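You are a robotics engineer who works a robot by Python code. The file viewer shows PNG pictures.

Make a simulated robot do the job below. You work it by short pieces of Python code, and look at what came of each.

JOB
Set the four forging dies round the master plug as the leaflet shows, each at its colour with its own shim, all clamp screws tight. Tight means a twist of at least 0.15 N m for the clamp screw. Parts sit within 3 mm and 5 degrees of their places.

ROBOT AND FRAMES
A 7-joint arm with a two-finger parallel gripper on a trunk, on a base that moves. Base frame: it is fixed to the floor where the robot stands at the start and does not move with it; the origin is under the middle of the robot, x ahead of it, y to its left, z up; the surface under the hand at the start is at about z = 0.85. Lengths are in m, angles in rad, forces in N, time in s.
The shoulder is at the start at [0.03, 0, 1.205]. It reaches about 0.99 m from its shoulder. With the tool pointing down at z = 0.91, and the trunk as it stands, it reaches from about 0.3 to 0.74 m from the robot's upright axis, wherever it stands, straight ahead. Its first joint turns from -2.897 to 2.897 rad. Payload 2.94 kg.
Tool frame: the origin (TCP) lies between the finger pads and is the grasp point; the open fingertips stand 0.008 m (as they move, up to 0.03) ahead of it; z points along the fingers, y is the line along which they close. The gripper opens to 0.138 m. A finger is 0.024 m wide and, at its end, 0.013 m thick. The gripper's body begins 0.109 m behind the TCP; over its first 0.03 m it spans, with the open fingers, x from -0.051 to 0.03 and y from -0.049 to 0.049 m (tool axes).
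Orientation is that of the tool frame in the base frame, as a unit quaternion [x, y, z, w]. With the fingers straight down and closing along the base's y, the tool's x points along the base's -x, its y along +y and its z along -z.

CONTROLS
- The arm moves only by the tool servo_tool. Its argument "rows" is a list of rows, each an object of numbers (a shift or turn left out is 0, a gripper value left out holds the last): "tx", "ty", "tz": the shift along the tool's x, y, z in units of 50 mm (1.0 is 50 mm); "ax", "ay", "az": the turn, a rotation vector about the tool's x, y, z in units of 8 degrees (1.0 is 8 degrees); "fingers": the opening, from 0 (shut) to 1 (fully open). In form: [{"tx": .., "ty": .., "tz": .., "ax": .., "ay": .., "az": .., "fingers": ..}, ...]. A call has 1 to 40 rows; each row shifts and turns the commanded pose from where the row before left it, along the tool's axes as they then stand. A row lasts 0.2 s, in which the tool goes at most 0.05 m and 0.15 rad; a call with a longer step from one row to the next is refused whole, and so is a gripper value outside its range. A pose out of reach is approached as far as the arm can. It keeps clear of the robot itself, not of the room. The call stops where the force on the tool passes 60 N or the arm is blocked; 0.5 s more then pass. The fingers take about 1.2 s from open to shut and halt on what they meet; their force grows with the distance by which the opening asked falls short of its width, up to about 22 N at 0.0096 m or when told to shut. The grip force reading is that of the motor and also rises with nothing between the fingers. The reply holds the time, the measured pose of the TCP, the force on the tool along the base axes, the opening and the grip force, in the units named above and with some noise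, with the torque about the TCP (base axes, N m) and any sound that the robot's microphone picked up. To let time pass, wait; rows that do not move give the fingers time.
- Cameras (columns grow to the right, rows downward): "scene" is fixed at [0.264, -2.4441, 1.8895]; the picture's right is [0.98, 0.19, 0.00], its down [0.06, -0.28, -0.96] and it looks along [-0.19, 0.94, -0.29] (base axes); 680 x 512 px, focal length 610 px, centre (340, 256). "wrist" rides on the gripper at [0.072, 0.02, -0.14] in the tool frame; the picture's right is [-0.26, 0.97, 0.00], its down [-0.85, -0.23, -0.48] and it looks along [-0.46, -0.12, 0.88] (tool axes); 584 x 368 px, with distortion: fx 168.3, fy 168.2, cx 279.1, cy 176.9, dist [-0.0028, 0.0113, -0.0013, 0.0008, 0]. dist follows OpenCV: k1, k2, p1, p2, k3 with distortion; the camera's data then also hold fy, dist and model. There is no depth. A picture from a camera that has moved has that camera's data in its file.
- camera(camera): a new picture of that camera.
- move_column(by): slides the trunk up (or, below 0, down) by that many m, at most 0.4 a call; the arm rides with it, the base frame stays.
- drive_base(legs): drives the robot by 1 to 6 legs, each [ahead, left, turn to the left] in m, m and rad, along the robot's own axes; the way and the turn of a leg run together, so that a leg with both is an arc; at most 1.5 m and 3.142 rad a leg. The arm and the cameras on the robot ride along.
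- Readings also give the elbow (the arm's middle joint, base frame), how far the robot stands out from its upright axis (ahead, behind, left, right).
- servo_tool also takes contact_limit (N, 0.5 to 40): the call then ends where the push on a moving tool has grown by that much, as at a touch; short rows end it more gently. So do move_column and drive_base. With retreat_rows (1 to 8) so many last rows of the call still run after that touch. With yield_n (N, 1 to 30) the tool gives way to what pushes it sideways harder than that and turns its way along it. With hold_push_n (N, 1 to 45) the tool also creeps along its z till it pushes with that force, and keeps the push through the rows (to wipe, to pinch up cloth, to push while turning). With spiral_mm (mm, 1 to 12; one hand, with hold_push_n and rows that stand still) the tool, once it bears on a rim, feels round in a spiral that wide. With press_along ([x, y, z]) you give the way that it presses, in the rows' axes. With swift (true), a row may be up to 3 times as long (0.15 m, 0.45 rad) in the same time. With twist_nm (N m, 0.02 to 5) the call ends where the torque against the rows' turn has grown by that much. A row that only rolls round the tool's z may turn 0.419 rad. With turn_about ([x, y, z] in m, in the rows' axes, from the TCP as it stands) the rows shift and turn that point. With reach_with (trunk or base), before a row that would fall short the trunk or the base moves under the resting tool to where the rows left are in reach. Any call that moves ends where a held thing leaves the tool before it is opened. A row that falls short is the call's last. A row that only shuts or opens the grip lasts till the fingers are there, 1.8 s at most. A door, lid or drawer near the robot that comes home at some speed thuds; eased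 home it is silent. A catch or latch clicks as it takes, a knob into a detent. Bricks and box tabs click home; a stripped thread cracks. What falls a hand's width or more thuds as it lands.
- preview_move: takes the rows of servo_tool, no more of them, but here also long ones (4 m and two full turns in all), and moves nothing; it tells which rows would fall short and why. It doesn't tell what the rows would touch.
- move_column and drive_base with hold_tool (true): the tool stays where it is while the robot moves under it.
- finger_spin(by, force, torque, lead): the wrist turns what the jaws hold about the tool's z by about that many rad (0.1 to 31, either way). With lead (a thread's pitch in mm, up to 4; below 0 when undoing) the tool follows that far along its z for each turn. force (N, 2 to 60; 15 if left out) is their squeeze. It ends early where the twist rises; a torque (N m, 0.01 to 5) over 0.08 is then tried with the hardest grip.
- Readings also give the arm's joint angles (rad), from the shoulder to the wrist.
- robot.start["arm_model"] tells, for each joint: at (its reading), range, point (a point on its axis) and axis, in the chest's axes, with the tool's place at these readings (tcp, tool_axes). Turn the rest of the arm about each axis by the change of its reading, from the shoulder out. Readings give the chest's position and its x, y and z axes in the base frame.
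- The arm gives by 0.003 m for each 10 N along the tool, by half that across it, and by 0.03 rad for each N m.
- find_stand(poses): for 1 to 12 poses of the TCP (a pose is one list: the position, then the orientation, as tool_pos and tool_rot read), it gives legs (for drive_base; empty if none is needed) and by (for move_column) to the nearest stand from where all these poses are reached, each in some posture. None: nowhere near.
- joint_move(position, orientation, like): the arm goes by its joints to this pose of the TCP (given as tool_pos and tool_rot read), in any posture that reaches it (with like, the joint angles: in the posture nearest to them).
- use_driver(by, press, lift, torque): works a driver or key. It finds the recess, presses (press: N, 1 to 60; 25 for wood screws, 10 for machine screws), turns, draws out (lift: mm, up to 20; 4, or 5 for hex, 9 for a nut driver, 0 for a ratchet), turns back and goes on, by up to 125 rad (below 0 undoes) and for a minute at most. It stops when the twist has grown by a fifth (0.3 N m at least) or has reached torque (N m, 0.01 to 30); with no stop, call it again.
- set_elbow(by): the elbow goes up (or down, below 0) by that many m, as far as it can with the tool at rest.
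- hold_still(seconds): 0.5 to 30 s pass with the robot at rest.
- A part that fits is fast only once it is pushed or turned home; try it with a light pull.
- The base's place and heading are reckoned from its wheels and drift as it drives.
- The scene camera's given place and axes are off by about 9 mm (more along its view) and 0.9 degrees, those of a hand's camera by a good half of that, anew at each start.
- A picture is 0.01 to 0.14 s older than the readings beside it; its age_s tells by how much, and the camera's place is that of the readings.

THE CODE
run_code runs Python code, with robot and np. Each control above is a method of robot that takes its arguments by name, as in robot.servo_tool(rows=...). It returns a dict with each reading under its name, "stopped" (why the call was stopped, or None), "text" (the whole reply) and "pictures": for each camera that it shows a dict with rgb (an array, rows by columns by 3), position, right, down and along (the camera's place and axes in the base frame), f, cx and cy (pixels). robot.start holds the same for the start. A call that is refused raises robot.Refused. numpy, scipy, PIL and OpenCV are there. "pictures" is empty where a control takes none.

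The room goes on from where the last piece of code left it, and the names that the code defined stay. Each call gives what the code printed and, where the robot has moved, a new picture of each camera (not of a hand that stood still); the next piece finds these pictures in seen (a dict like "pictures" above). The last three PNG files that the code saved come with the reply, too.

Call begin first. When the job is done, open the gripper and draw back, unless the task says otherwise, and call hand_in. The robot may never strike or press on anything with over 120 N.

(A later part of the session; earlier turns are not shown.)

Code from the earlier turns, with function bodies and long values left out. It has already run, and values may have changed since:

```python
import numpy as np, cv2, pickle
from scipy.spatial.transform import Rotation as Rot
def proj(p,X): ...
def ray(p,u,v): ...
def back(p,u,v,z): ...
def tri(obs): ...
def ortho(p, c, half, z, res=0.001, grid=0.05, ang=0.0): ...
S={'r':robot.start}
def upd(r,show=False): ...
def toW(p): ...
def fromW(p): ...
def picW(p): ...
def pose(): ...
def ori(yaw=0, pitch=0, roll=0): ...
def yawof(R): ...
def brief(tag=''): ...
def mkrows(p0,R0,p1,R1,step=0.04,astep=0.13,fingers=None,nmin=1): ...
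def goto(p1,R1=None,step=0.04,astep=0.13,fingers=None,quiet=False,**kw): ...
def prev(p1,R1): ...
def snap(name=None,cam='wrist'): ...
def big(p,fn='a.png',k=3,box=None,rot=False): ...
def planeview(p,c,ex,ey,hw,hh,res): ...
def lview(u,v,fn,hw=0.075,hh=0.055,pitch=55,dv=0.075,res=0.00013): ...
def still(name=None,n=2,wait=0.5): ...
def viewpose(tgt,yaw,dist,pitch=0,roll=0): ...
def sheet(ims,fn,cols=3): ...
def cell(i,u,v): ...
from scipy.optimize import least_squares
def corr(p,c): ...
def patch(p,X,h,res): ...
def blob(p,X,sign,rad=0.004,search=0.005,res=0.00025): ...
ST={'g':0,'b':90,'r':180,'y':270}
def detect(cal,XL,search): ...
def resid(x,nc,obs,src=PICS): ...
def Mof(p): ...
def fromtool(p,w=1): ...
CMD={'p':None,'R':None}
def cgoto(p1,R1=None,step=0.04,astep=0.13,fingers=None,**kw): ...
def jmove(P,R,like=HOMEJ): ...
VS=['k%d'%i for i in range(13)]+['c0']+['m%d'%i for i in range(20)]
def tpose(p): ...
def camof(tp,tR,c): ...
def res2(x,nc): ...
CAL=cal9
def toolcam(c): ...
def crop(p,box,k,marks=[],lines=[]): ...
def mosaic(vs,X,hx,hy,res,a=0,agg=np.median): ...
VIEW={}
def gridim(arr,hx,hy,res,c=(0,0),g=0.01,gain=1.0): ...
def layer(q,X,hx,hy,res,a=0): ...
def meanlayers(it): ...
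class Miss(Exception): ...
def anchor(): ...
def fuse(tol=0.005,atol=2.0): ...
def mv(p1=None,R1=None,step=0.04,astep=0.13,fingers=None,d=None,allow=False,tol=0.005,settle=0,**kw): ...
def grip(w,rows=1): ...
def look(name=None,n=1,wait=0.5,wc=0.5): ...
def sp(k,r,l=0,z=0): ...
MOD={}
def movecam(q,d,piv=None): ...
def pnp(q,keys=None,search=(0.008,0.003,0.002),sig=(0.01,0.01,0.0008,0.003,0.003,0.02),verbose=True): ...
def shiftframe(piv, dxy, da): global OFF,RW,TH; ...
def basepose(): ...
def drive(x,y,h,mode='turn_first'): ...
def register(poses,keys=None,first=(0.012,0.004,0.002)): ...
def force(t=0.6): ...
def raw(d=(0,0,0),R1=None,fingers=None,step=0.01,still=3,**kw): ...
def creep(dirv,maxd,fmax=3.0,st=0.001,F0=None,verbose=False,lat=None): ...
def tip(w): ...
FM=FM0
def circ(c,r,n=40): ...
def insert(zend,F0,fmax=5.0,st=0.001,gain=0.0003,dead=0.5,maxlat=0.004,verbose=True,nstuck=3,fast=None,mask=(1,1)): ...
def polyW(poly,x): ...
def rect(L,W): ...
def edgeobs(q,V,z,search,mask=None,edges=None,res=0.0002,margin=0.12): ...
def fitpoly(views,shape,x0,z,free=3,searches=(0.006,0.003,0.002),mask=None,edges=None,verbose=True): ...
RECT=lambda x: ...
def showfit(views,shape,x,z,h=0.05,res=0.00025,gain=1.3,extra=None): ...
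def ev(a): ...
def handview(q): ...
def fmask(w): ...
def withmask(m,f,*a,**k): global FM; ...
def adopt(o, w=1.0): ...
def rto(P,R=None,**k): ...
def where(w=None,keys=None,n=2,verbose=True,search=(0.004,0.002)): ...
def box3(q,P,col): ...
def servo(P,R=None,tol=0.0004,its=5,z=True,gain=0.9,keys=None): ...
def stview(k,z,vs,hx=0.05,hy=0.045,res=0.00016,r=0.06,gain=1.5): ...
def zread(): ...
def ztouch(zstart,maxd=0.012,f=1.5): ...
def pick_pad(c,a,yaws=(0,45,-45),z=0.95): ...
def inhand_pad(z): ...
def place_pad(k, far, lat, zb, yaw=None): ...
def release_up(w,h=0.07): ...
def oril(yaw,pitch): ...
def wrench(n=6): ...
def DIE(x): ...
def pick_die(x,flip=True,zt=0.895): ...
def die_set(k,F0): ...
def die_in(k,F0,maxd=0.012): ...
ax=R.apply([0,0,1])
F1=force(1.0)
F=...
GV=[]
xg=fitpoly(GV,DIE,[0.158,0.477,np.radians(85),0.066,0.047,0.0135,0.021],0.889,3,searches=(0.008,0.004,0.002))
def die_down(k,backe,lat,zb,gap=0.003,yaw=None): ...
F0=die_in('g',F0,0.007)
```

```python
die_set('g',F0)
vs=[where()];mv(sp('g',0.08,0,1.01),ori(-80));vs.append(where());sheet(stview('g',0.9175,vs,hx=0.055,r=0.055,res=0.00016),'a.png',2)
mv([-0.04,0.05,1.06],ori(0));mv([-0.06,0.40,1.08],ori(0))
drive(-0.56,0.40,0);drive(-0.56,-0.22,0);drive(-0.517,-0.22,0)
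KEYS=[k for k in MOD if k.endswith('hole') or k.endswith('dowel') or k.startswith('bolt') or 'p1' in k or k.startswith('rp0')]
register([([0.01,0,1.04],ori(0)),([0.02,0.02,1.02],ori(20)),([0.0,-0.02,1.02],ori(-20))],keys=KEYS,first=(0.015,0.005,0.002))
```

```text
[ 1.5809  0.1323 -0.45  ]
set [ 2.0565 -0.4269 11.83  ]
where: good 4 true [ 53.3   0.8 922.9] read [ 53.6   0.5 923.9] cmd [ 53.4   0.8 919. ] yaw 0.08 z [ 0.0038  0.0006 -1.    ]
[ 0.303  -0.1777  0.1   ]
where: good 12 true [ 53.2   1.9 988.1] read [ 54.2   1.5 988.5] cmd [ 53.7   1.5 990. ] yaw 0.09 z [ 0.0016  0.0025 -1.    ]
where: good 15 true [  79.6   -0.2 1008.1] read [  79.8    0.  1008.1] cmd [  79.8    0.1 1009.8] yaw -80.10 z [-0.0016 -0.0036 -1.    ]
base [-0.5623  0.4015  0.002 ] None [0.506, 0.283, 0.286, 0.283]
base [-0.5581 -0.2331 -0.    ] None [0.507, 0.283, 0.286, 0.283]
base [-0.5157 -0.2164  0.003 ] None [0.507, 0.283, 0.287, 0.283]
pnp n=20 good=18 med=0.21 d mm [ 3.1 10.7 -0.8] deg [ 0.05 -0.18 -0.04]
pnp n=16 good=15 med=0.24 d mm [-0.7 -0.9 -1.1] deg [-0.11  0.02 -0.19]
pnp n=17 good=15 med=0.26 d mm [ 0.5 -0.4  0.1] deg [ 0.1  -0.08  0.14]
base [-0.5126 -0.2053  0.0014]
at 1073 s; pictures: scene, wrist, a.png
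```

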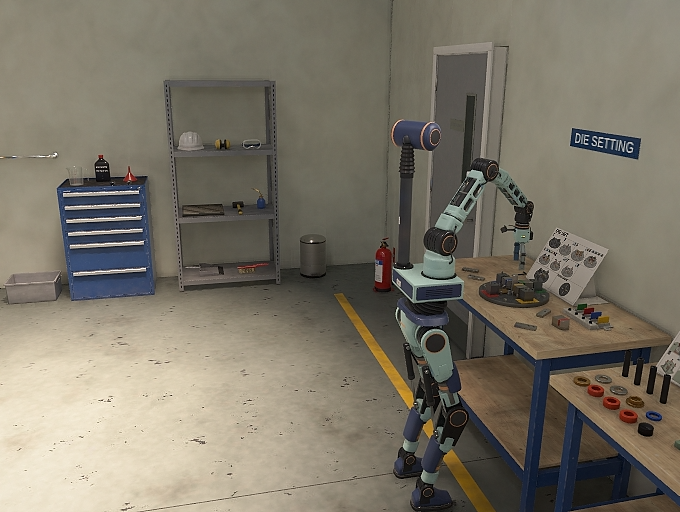

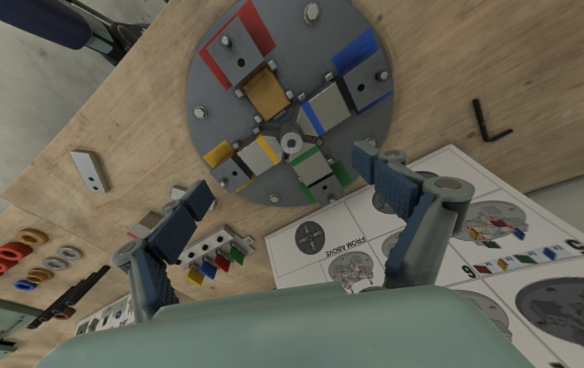

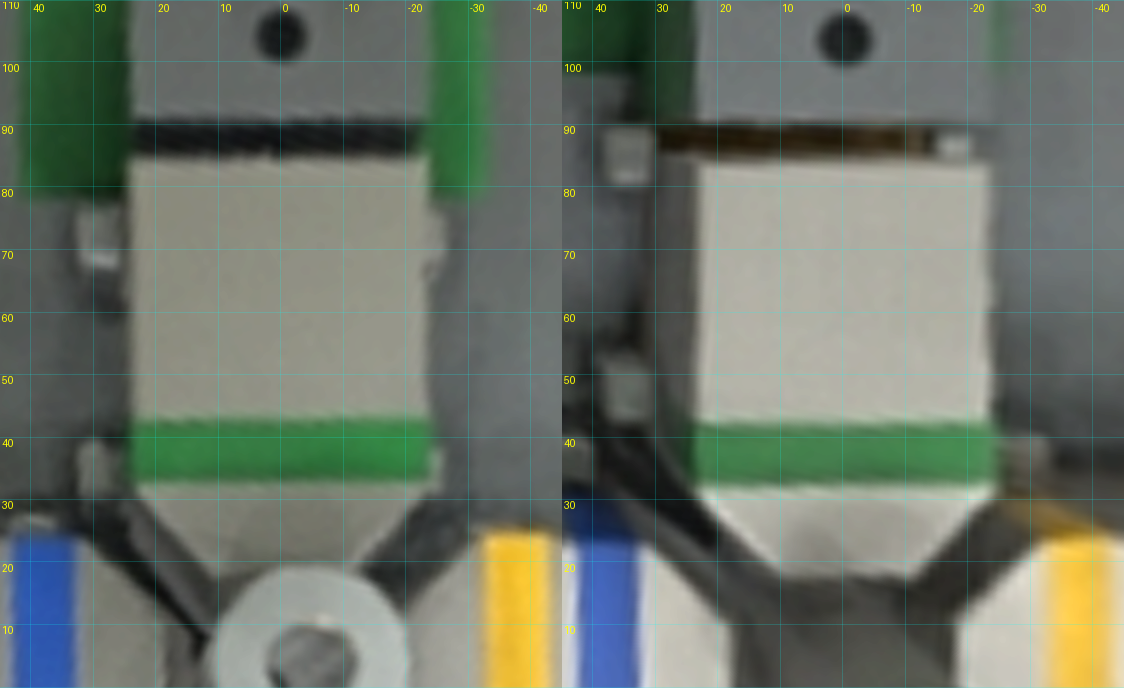

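```python
mv([0.0,-0.2,1.04],ori(20));RV=[]
for y in(20,60,93,125):
    mv([0.005,-0.39,0.97],ori(y));RV.append(look(n=2))
print(S['r']['joint angles'])
xr=fitpoly(RV,DIE,[0.004,-0.39,np.radians(-86),0.064,0.047,0.0135,0.021],0.889,3,searches=(0.008,0.004,0.002))
xr=fitpoly(RV,DIE,xr,0.889,7,searches=(0.002,))
sheet(showfit(RV,DIE,xr,0.889,gain=1.3,h=0.05),'b.png',4)
assert abs(xr[3]-0.064)<0.002 and abs(xr[4]-0.047)<0.0015
xhr,zg=pick_die(xr)
```

```text
[0.756, 0.75, 0.545, 1.688, -0.492, 0.841, -2.171]
fit [   5.6 -392. ] ang -85.1 [64.  47.  13.5 21. ] n [ 8  8 23 20 24  8] med 0.60
fit [   5.5 -391.6] ang -85.3 [65.3 47.  13.2 20.7] n [ 8  8 23 20 23  8] med 0.34
 t=1089 pos [ 0.0049 -0.3894  0.8943] z [ 0.004  0.001 -1.   ] yaw=94.7 F [ 0.5 -0.1  0.5] M [-0.2  -0.06 -0.03] op 0.048 gf 21.5 stop None
[-0.2323 -0.2768  0.62  ] [ 0.0043 -0.3898  0.8944]
load [ 0.2717 -0.1966 -9.07  ] [ 0.0051 -0.3898  0.9065]
fit [-2.4 -0.6] ang 179.7 [63.6 46.4 12.6 18.2] n [2 2 6 5 5 2] med 0.12
fit [-2.4 -0.7] ang 179.4 [63.6 46.2 12.4 18.1] n [2 2 6 5 6 2] med 0.10
at 1095 s; pictures: scene, wrist, b.png, a.png
```

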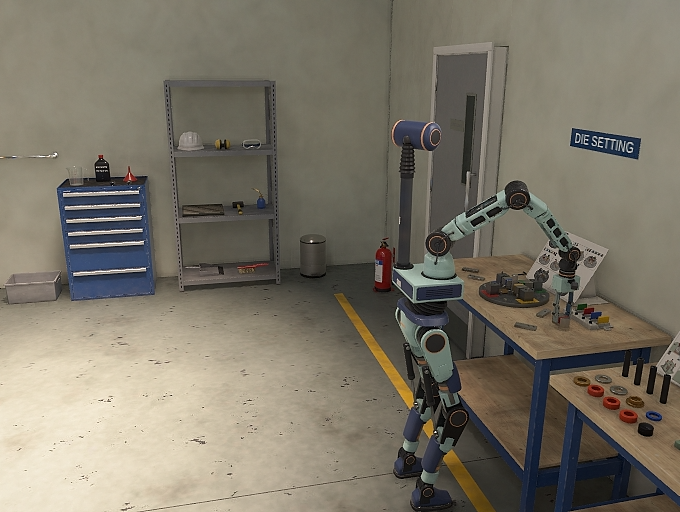

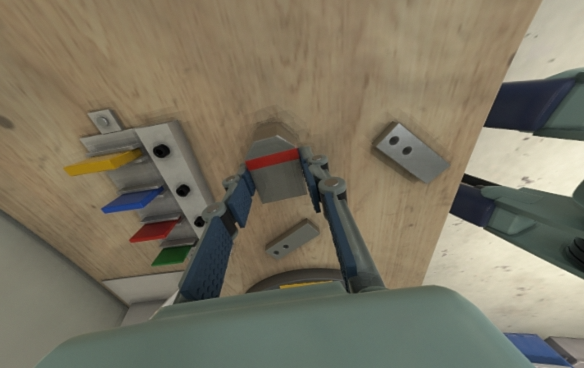

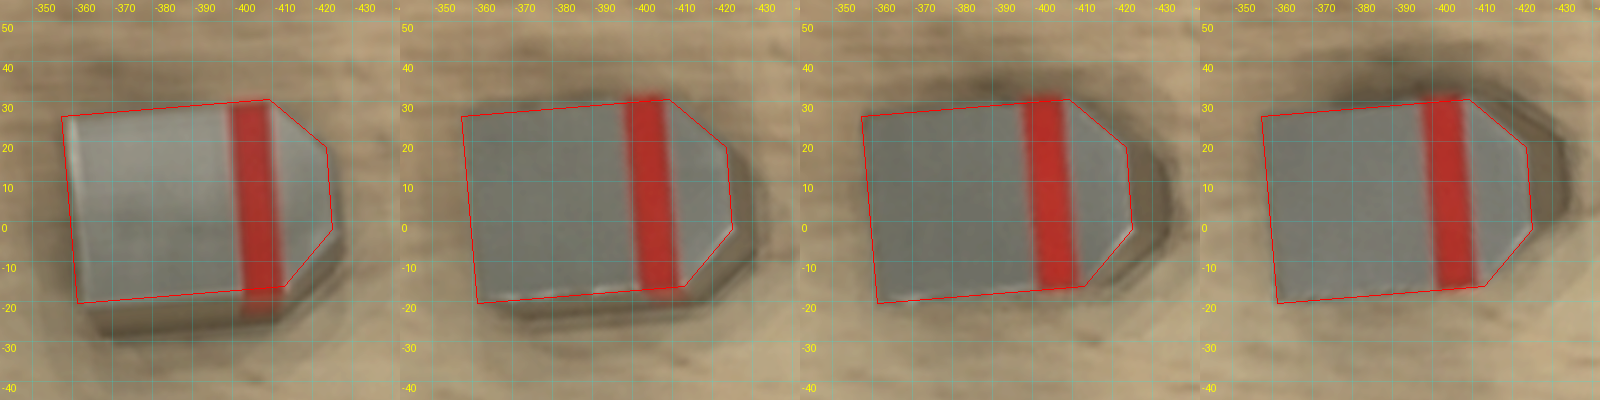

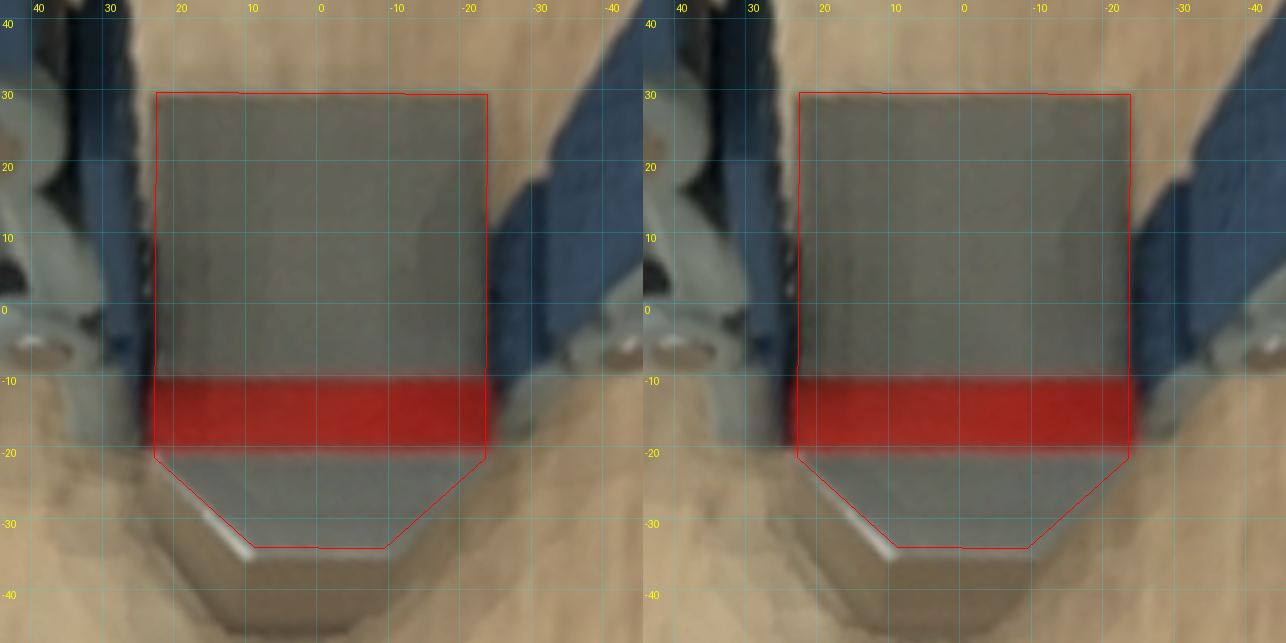

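```python
VA=[VIEW[v] for v in VS]
PATCH={};BLOCK={}
for k in ST:
    c=sp(k,0.1225)
    for z in(0.868,0.870,0.872):
        x=fitpoly(VA,RECT,[c[0],c[1],np.radians(ST[k]),0.05,0.09],z,5,searches=(0.004,0.002),verbose=(k=='r'))
        if z==0.870:PATCH[k]=x
    c=sp(k,0.1133);BLOCK[k]=fitpoly(VA,RECT,[c[0],c[1],np.radians(ST[k]),0.046,0.048],0.918,5,searches=(0.002,0.0015))
print(PATCH)
```

```text
fit [113.2  -0. ] ang 0.1 [46.1 47.7] n [144 204 150 176] med 0.24
fit [ -0.  113.3] ang 90.1 [45.8 47.8] n [157 200 142 175] med 0.14
fit [-123.8    0. ] ang 180.0 [47.4 92.3] n [158 193 126  65] med 0.40
fit [-123.4    0.1] ang 180.0 [47.3 91.7] n [131 193 107  72] med 0.23
fit [-122.9    0.1] ang 180.0 [47.1 91.2] n [134 200 107  69] med 0.21
fit [-113.4    0. ] ang 180.1 [46.  47.7] n [139 200 124 106] med 0.11
fit [  -0.1 -113.2] ang 270.0 [45.8 47.7] n [147 204 161 171] med 0.18
{'g': array([ 0.1226, -0.    ,  0.0018,  0.0454,  0.0919]), 'b': array([0.0002, 0.1216, 1.5624, 0.0443, 0.092 ]), 'r': array([-0.1234,  0.0001,  3.1421,  0.0473,  0.0917]), 'y': array([ 0.0001, -0.1219,  4.7138,  0.0506,  0.092 ])}
at 1095 s; pictures: none, as the robot has not moved
```

```python
EDGES={}
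for k in ST:
    c=sp(k,0.1133);EDGES[k+'block']=(polyW(rect(0.0459,0.0477),[c[0],c[1],np.radians(ST[k])]),0.918,[0,1,2,3])
    c=sp(k,0.1233);EDGES[k+'patch']=(polyW(rect(0.0473,0.0918),[c[0],c[1],np.radians(ST[k])]),0.870,[0,2])
EKEYS=list(EDGES)
def pnp(q,keys=None,search=(0.008,0.003,0.002),sig=(0.01,0.01,0.0008,0.003,0.003,0.02),verbose=True):
    d=np.zeros(6);keys=keys or KEYS
    for it,sr in enumerate(search):
        qq=movecam(q,d);U=[];X=[]
        for k in keys:
            b=blob(qq,MOD[k][0],MOD[k][1],MOD[k][2],sr,0.0004)
            if b is not None:U.append(proj(qq,b));X.append(MOD[k][0])
        U=np.array(U).reshape(-1,2);X=np.array(X).reshape(-1,3)
        EA=[];EB=[];EU=[]
        if sr<=0.004:
            for k in EKEYS:
                V,z,ed=EDGES[k]
                for i,pt in edgeobs(qq,V,z,min(sr,0.003),FM,ed):
                    e=V[(i+1)%4]-V[i];e/=np.linalg.norm(e);f0=V[i]+((pt-V[i])@e)*e
                    EA.append(np.r_[f0-0.002*e,z]);EB.append(np.r_[f0+0.002*e,z]);EU.append(proj(qq,np.r_[pt,z]))
        EA,EB,EU=np.array(EA).reshape(-1,3),np.array(EB).reshape(-1,3),np.array(EU).reshape(-1,2)
        def eres(c):
            a,b=proj(c,EA),proj(c,EB);t=b-a;t/=np.linalg.norm(t,axis=1)[:,None];w=EU-a;return w[:,0]*t[:,1]-w[:,1]*t[:,0]
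        def f(d):
            c=movecam(q,d);e=np.r_[(proj(c,X)-U).ravel()/0.2,eres(c)/0.25]
            wt=np.r_[np.ones(2*len(X)),np.full(len(EA),0.6)]
            return np.r_[wt*np.sign(e)*np.sqrt(2*np.log1p(e*e/2)),d/np.array(sig)]
        if it==0 and sr>0.004 and len(X):
            e0=np.array([back(qq,*u,x[2])-x for u,x in zip(U,X)]);d[:2]-=np.median(e0,0)[:2]
        d=least_squares(f,d,x_scale=1e-3).x
    o=movecam(q,d);e=np.linalg.norm(proj(o,X)-U,axis=1);ee=abs(eres(o))
    o['d']=d;o['good']=int((e<0.6).sum()+(ee<0.4).sum()//4)
    if verbose:print('pnp n=%d/%d good=%d med=%.2f/%.2f'%(len(X),len(ee),o['good'],np.median(e),np.median(ee) if len(ee) else 0),'d mm',np.round(d[:3]*1000,1),'deg',np.round(np.degrees(d[3:]),2))
    return o
for v in('k0','k5','m9'):
    q=dict(VIEW[v]);M=Rot.from_matrix(Mof(q));R=M*Rot.from_matrix(Mof(toolcam(CAL))).inv();q['tool']=(q['position']-R.apply(toolcam(CAL)['position']),R)
    pnp(movecam(q,np.array([0.0015,-0.001,0,0,0,0.003])),KEYS,search=(0.004,0.002))
mv(d=[0,0,0.03],step=0.01);mv([-0.01,-0.36,1.0],ori(100),step=0.015,astep=0.08);mv([-0.05,-0.15,1.035],ori(130),step=0.02,astep=0.08)
prev(sp('r',0.057,0,1.03),ori(179.9))
o,F0=die_down('r',0.0296,-0.0005,0.046,gap=0.0037,yaw=179.9)
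F0=die_in('r',F0,0.009)
```

```text
pnp n=19/111 good=41 med=0.32/0.12 d mm [-1.3  1.2  0.2] deg [-0.08  0.07 -0.14]
pnp n=20/108 good=42 med=0.24/0.12 d mm [-1.5  0.9  0.1] deg [ 0.05 -0.01 -0.17]
pnp n=18/114 good=43 med=0.24/0.14 d mm [-1.3  1.2  0. ] deg [-0.05  0.05 -0.13]
every row is in reach
where: good 21 true [ -57.5   -1.7 1008.9] read [ -57.4   -0.8 1009. ] cmd [ -57.1   -0.4 1009.2] yaw 179.91 z [-0.0017  0.0031 -1.    ]
where: good 22 true [ -56.9   -0.5 1008.7] read [ -57.1    0.2 1008. ] cmd [ -56.8    0.7 1009.2] yaw 179.93 z [-0.0012  0.0027 -1.    ]
where: good 19 true [-57.3  -0.5 972.5] read [-57.1  -0.3 972.5] cmd [-56.8   0.7 973.2] yaw 179.92 z [-0.0025  0.0031 -1.    ]
where: good 20 true [-57.2  -0.1 940.1] read [-56.9   0.1 939.2] cmd [-56.8   0.7 940.2] yaw 179.93 z [-0.0017  0.0035 -1.    ]
where: good 20 true [-57.2  -0.1 940. ] read [-56.9   0.1 939.2] cmd [-56.9   0.3 939.2] yaw 179.92 z [-0.0018  0.0033 -1.    ]
where: good 20 true [-57.9  -0.9 938.4] read [-58.4  -1.2 938.6] cmd [-56.9  -0.1 938.3] yaw 179.93 z [-0.0013  0.0033 -1.    ]
where: good 20 true [-57.5  -0.8 938.2] read [-58.   -1.  938.4] cmd [-56.2   0.3 938.3] yaw 179.92 z [-0.002   0.0037 -1.    ]
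where: good 21 true [-57.1  -0.6 937.9] read [-56.9  -0.7 937.7] cmd [-55.9   0.5 938.3] yaw 179.91 z [-0.0021  0.0037 -1.    ]
[-0.1264 -0.1945  0.1   ]
('end', array([-0.2514,  0.8411,  0.32  ]))
where: good 19 true [-57.3  -0.8 927.9] read [-57.5  -0.1 927.2] cmd [-56.1   1.4 927. ] yaw 179.91 z [-0.0015  0.003  -1.    ]
nose True [-2.2934 -0.8531  0.79  ]
where: good 21 true [-53.7   0.2 927.8] read [-53.3   1.  927.9] cmd [-51.3   1.4 927. ] yaw 179.94 z [-0.0037  0.0028 -1.    ]
at 1142 s; pictures: scene, wrist
```

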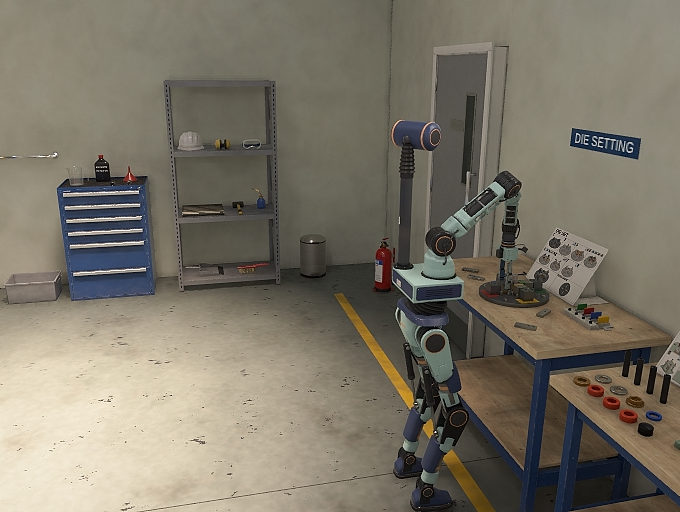

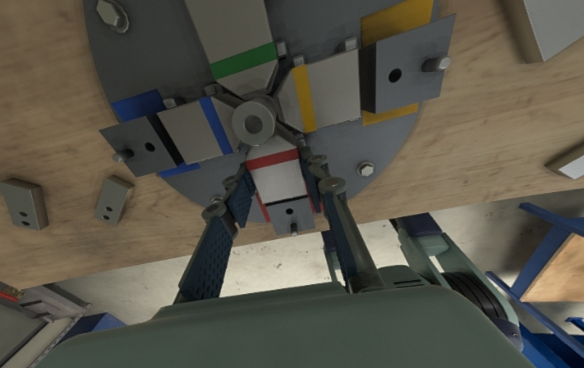

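```python
die_set('r',F0)
mv([-0.05,-0.02,1.03],ori(90));mv([0.02,0,1.03],ori(0));o=where(n=3)
gridim(layer(o,np.array([0,0,0.918]),0.14,0.14,0.00028)[...,:3],0.14,0.14,0.00028,(0,0),g=0.02,gain=1.5).save('a.png')
mv([-0.02,-0.12,1.05]);drive(-0.514,-0.30,0)
REG2=[([0.01,0,1.04],ori(0)),([0.02,0.02,1.02],ori(20)),([0.0,-0.02,1.02],ori(-20))]
register(REG2,keys=KEYS,first=(0.012,0.004,0.002))
mv([0.1,-0.3,1.02],ori(0));SV=[]
for P,y in [([0.18,-0.30,0.97],0),([0.18,-0.37,0.97],0),([0.18,-0.43,0.97],0),([0.18,-0.36,0.97],80),([0.18,-0.34,0.97],-80)]:
    mv(P,ori(y));SV.append(look(n=2))
print(S['r']['joint angles'])
sheet([gridim(layer(q,np.array([0.165,-0.35,0.90]),0.06,0.11,0.00027)[...,:3],0.06,0.11,0.00027,(0.165,-0.35),gain=1.4) for q in SV],'b.png',2)
```

```text
[-1.6552 -0.7707  0.33  ]
set [-0.5782 -0.1888  9.62  ]
where: good 20 true [-54.4  -0.6 922.7] read [-54.4   0.5 922.4] cmd [-52.2   1.4 919. ] yaw 179.95 z [-0.0012  0.0034 -1.    ]
[-0.1183 -0.409  -0.07  ]
where: good 41 true [  18.4   -0.8 1028.8] read [  19.1    0.3 1028.7] cmd [  20.     0.  1029.9] yaw 0.23 z [-0.0053 -0.0043 -1.    ]
base [-0.5165 -0.3019  0.0084] None [0.546, 0.283, 0.287, 0.283]
pnp n=19/124 good=42 med=0.50/0.09 d mm [ 0.1  0.2 -0.8] deg [-0.01  0.02  0.06]
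pnp n=16/111 good=36 med=0.45/0.11 d mm [-0.2  0.4  0.2] deg [-0.07  0.08 -0.21]
pnp n=17/124 good=40 med=0.27/0.10 d mm [-1.   0.8 -0.2] deg [-0.05  0.01  0.05]
base [-0.5171 -0.3014  0.0079]
[-0.035, 1.075, -0.218, 0.916, 0.206, 1.166, 1.25]
at 1187 s; pictures: scene, wrist, a.png, b.png
```

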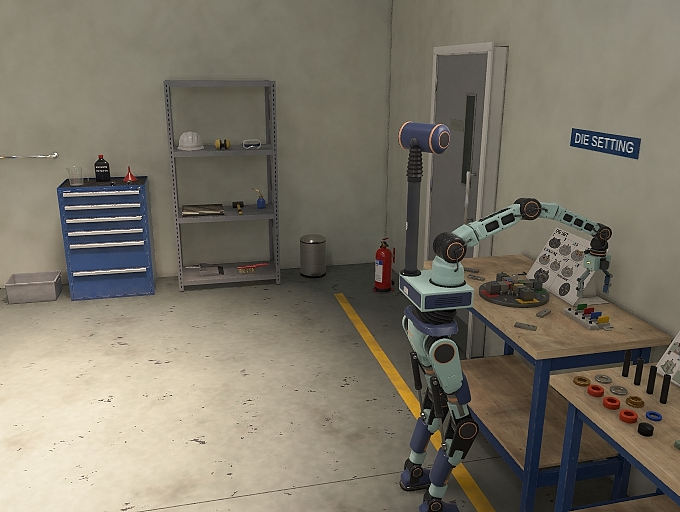

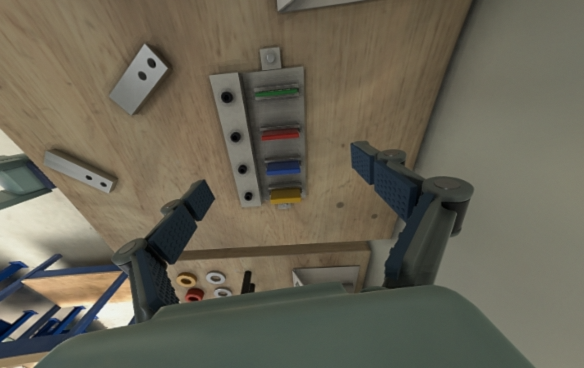

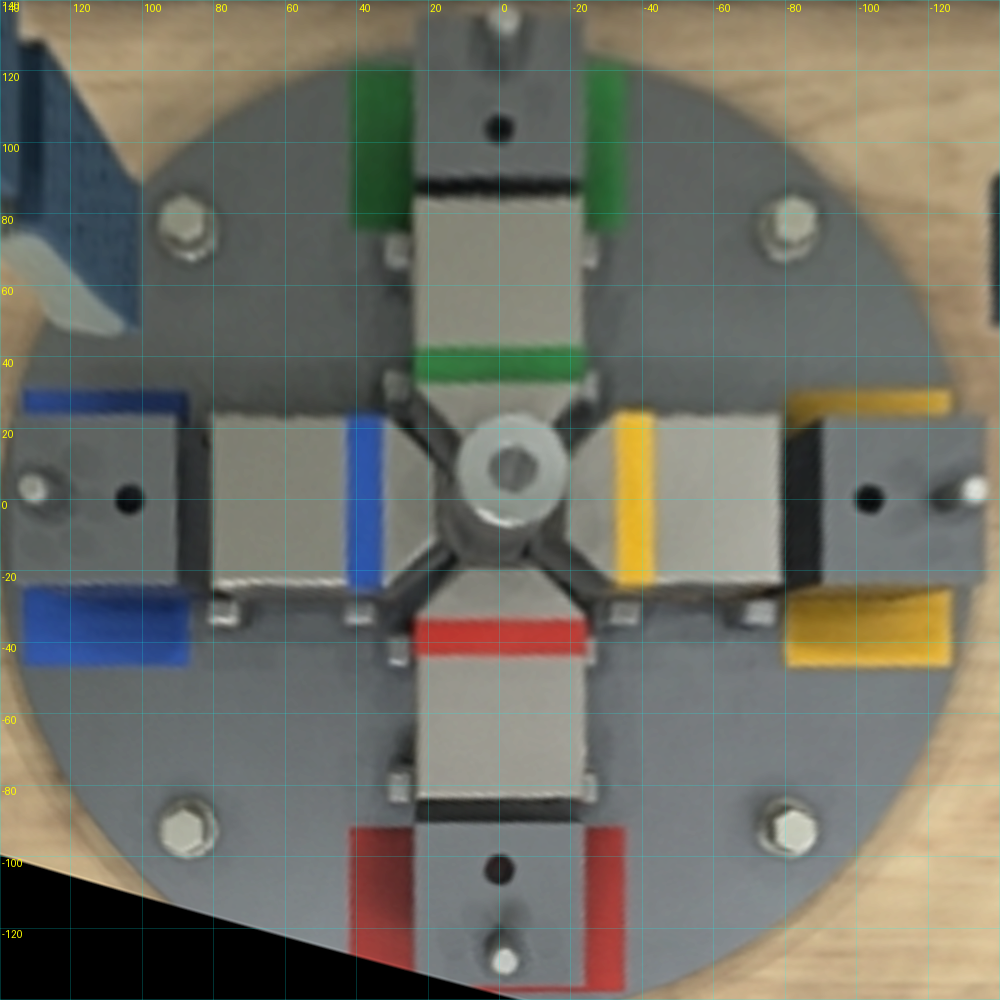

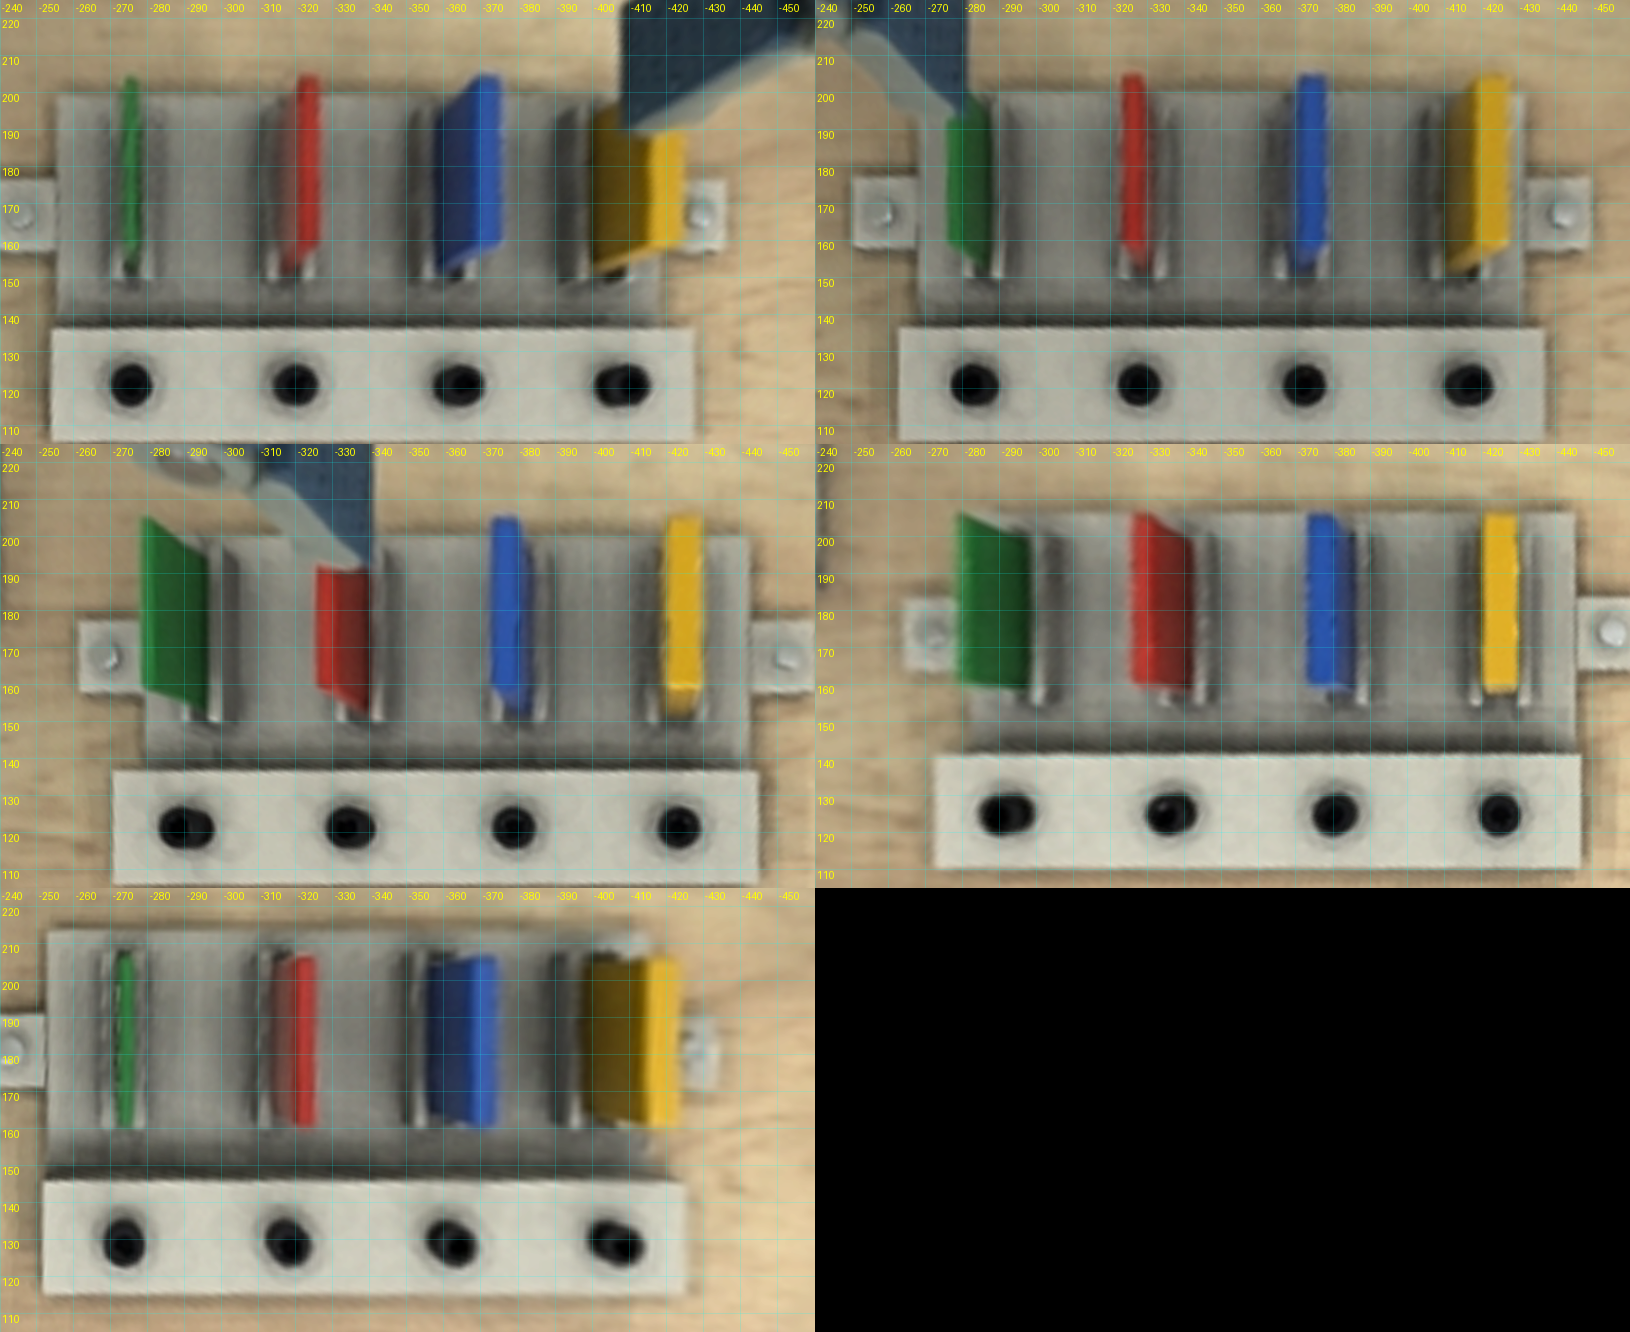

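```python
SH0={'g':(-0.2775,0.004),'r':(-0.3255,0.006),'b':(-0.3735,0.008),'y':(-0.4215,0.010)}
for z in(0.893,0.895,0.897,0.899):
    print(z)
    for k in('b','y'):fitpoly(SV,RECT,[0.183,SH0[k][0],0,0.047,SH0[k][1]],z,5,searches=(0.003,0.002))
```

```text
0.893
fit [ 184. -375.] ang 0.4 [48.2  7.2] n [30  5 30  5] med 0.27
fit [ 183.7 -425. ] ang 0.2 [48.7  9.7] n [27  5 27  4] med 0.20
0.895
fit [ 183.5 -375. ] ang -0.1 [47.7  6.9] n [30  5 30  5] med 0.32
fit [ 183.3 -424.8] ang -0.2 [48.1  9.6] n [27  5 28  4] med 0.34
0.897
fit [ 183.1 -375.2] ang -0.1 [47.1  6.4] n [25  5 25  5] med 0.33
fit [ 182.5 -424.1] ang 0.5 [48.3  8.7] n [27  5 28  4] med 0.73
0.899
fit [ 182.2 -374.4] ang -0.0 [46.7  7.4] n [25  5 25  5] med 0.79
fit [ 182.1 -423.4] ang -0.3 [47.6  8.8] n [26  5 28  4] med 0.58
at 1187 s; pictures: none, as the robot has not moved
```

```python
SH={k:fitpoly(SV,RECT,[0.1838,SH0[k][0]-0.002,0,0.048,SH0[k][1]],0.8935,5,searches=(0.003,0.002)) for k in 'grby'}
c=SH['y'];mv([c[0],c[1],0.96],ori(0),fingers=0,settle=4);mv([c[0],c[1],0.928],step=0.012)
hit,F=creep([0,0,-1],0.014,1.5);zz=zread()[2]-tip(0);print(hit,F,CMD['p'][2]+F[2]*0.0003-tip(0),zz);anchor()
mv([c[0],c[1],0.935],step=0.01)
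```

```text
fit [ 182.8 -277.5] ang -0.3 [47.6  0.7] n [23  5 23  4] med 0.14
fit [ 184.1 -325.1] ang 0.6 [47.3  5.1] n [23  5 23  4] med 0.20
fit [ 183.8 -374.9] ang 0.4 [48.1  7.1] n [30  5 30  5] med 0.32
fit [ 183.6 -425.1] ang 0.1 [48.4  9.4] n [27  5 28  4] med 0.37
True [0.1915 0.0524 1.94  ] 0.8924612504289167 0.8929522326434389
at 1203 s; pictures: scene, wrist
```

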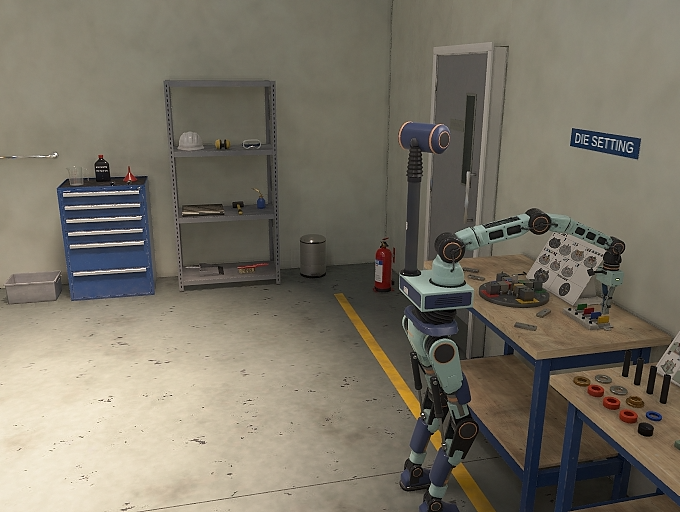

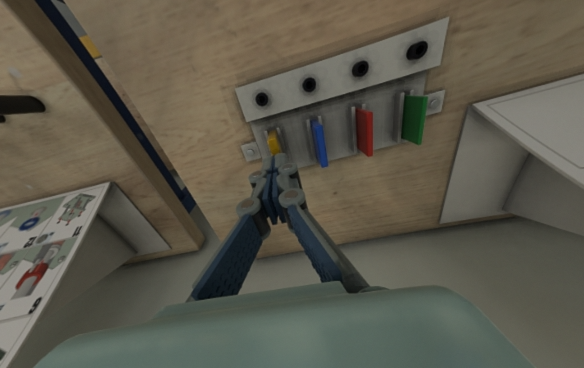

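```python
SHT={'g':0.004,'r':0.006,'b':0.008,'y':0.010}
def pick_shim(k):
    c=SH[k];t=SHT[k]
    mv([c[0],c[1],0.95],ori(0),fingers=(t+0.014)/0.1384,settle=3)
    zt=0.893-0.010+tip(t)
    mv([c[0],c[1],0.93],step=0.01);mv([c[0],c[1],zt],step=0.006,settle=2);F0=force();q0=look(n=2)
    grip(t+0.004);grip(0.0,3);F=force()-F0;brief();zg=zread();print(F,zg)
    assert abs(S['r']['opening']-t)<0.002
    if abs(F[1])>1.5:
        F=raw([0,np.clip(F[1]*0.0002,-0.001,0.001),0])-F0;print(F)
    for i in range(3):
        F=raw([0,0,0.006],step=0.003)-F0;print('  lift',F)
        assert F[2]>-6
    anchor();mv(d=[0,0,0.05],step=0.015,settle=2);q1=look(n=2)
    top=0.893-zg[2];h=handview(q1)
    def boxl(x0,y0,top,H,t):
        V=polyW(rect(0.048,t),[x0,y0,0]);return [(proj(h,np.array([np.r_[v,z] for v in list(V)+[V[0]]])),col) for z,col in((top,'red'),(top-H,'cyan'))]
    sheet([crop(q0,(230,110,330,210),7),crop(q1,(230,110,330,210),7),crop(q1,(230,110,330,210),7,lines=boxl(0,0,top,0.04,t))],'a.png',3)
    return top,h
top,h=pick_shim('y')
```

```text
t=1210 pos [ 0.1832 -0.4249  0.9123] z [ 0.004 -0.001 -1.   ] yaw=0.3 F [-0.   0.4 -0.4] M [0. 0. 0.] op 0.0099 gf 21.8 stop None
[-0.1915 -0.0524  0.07  ] [ 0.1829 -0.4252  0.9122]
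  lift [-0.2771 -1.3643 -1.57  ]
  lift [ 0.0779 -0.9246 -1.06  ]
  lift [ 0.1537 -0.0959 -1.    ]
at 1216 s; pictures: scene, wrist
```

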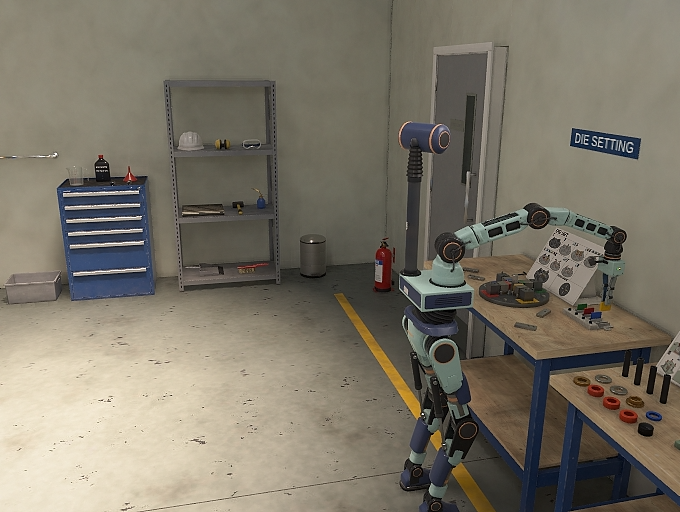

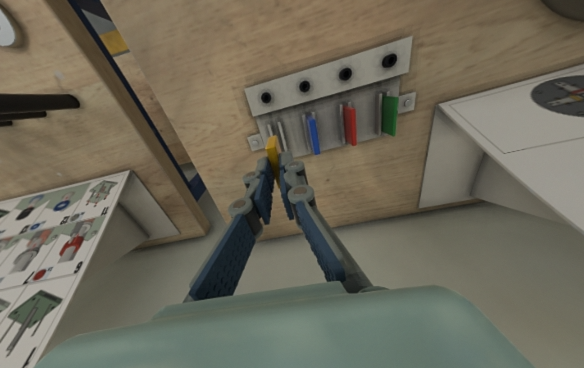

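```python
import os,itertools
_c=itertools.count()
def fn(): return 'v%04d.png'%next(_c)
_sheet=sheet
def sheet(ims,name=None,cols=3): _sheet(ims,fn(),cols)
def boxl(h,x0,y0,top,H,t,L=0.048):
    V=polyW(rect(L,t),[x0,y0,0]);return [(proj(h,np.array([np.r_[v,z] for v in list(V)+[V[0]]])),col) for z,col in((top,'red'),(top-H,'cyan'))]
print(top)
sheet([crop(h,(245,120,305,190),12),crop(h,(245,120,305,190),12,lines=boxl(h,0,0,top,0.04,0.01))],cols=2)
```

```text
-0.019240030996282464
at 1216 s; pictures: v0000.png
```

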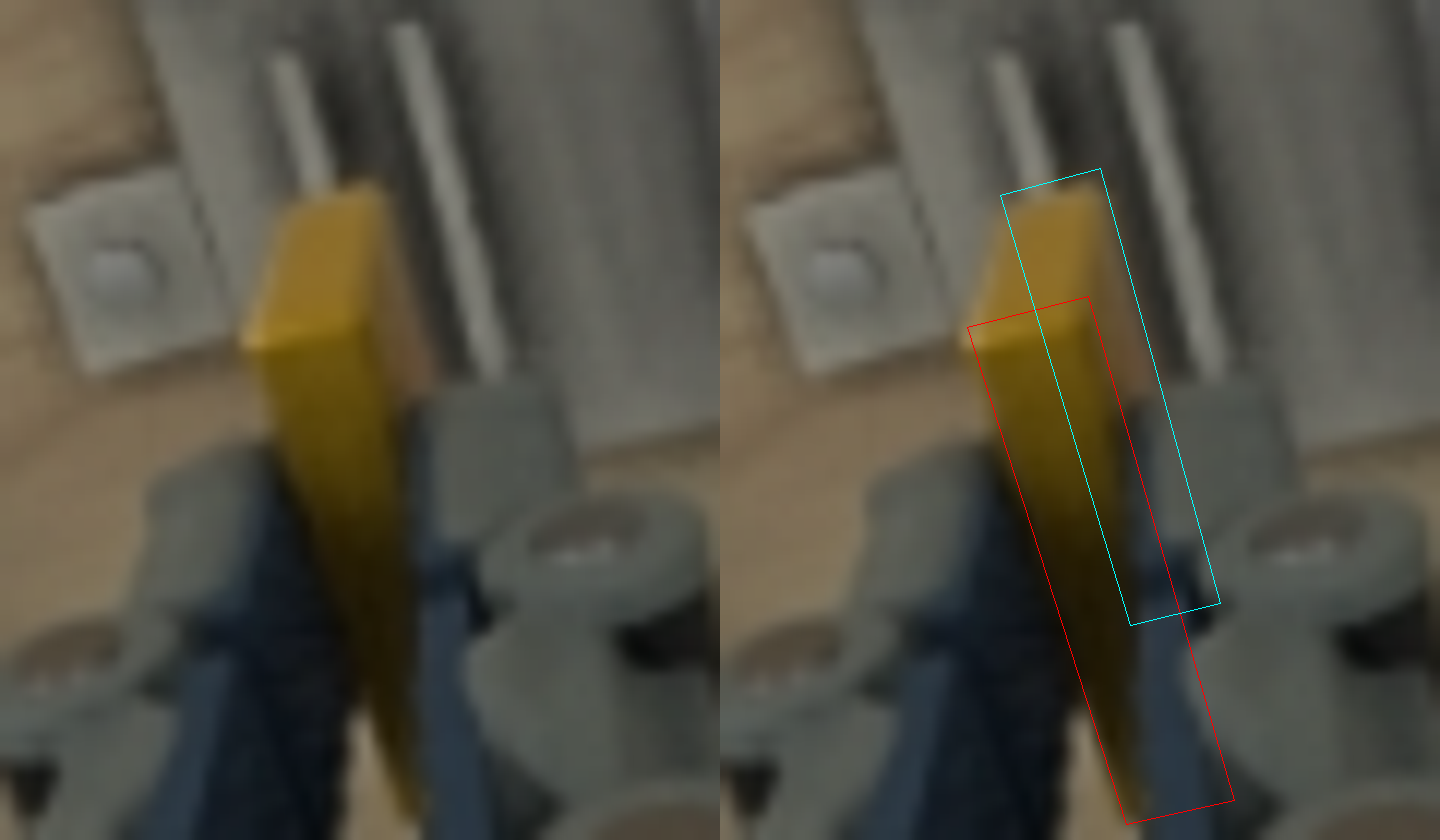

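```python
GAP={'g':0.0875,'b':0.0856,'y':0.0846,'r':0.0870}
def shim_in(k,yaw,x0,y0,top):
    P=sp(k,GAP[k])-x0*ev(yaw)-y0*ev(yaw+90);zb=-top+0.040
    mv(P+[0,0,1.04],ori(yaw),step=0.025,astep=0.08);mv(P+[0,0,0.924+zb],step=0.015,settle=2)
    o=servo(P+[0,0,0.922+zb],ori(yaw));F0=force(1.0)
    h=handview(o);ims=[crop(o,(235,105,325,205),8,lines=boxl(h,x0,y0,top,0.04,SHT[k]))]
    res=insert(CMD['p'][2]-(o['tool'][0][2]-(0.9195+tip(SHT[k]))),F0,fmax=2.5,fast=0.002,verbose=True,gain=0.00025);print(res)
    o=where();ims.append(crop(o,(235,105,325,205),8));sheet(ims,cols=2)
    return res,o,F0
mv([0.17,-0.40,1.02],step=0.02);mv([0.05,-0.15,1.04],step=0.025)
res,o,F0=shim_in('y',0,0.0007,-0.0006,top)
```

```text
where: good 22 true [  1.8 -81.9 983.4] read [  1.7 -82.  984. ] cmd [ -0.4 -83.7 983.3] yaw -0.08 z [-0.002  -0.0079 -1.    ]
where: good 22 true [ -0.6 -84.3 980.6] read [ -0.4 -84.7 980.8] cmd [ -2.6 -85.6 981.4] yaw -0.04 z [-0.0031 -0.0082 -1.    ]
    [ -2.5 -85.6 980.4] [ 0.5  0.2 -0. ]
    [ -2.4 -85.5 978.4] [ 0.4 -0.1 -0.3]
    [ -2.4 -85.5 976.4] [ 0.5 -0.3 -0.2]
    [ -2.3 -85.6 974.4] [0.4 0.3 0.1]
    [ -2.3 -85.6 972.4] [0.4 0.4 0.2]
    [ -2.2 -85.5 970.4] [ 0.5  0.5 -0.3]
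    [ -2.  -85.4 968.4] [ 0.3  0.1 -0.2]
    [ -2.  -85.4 966.4] [ 0.2 -0.1 -0.3]
    [ -2.  -85.4 964.4] [ 0.5 -0.   0.3]
    [ -1.9 -85.4 962.4] [ 0.2 -0.2 -0.3]
    [ -1.9 -85.4 960.4] [ 0.3 -0.4 -0.1]
    [ -1.9 -85.4 958.4] [ 0.5 -0.2 -0.2]
    [ -1.8 -85.5 956.4] [ 0.4 -0.4 -0. ]
    [ -1.7 -85.6 954.4] [ 0.2 -0.  -0. ]
    [ -1.7 -85.6 952.4] [ 0.2  0.4 -0.1]
    [ -1.7 -85.6 950.4] [0.7 0.3 0. ]
    [ -1.5 -85.5 948.7] [ 0.2 -0.   0.1]
('end', array([ 0.1659, -0.0241,  0.06  ]))
where: good 19 true [  1.  -84.6 947.5] read [  0.5 -84.4 947.6] cmd [ -1.5 -85.5 948.7] yaw -0.04 z [-0.0035 -0.0078 -1.    ]
at 1245 s; pictures: scene, wrist, v0001.png
```

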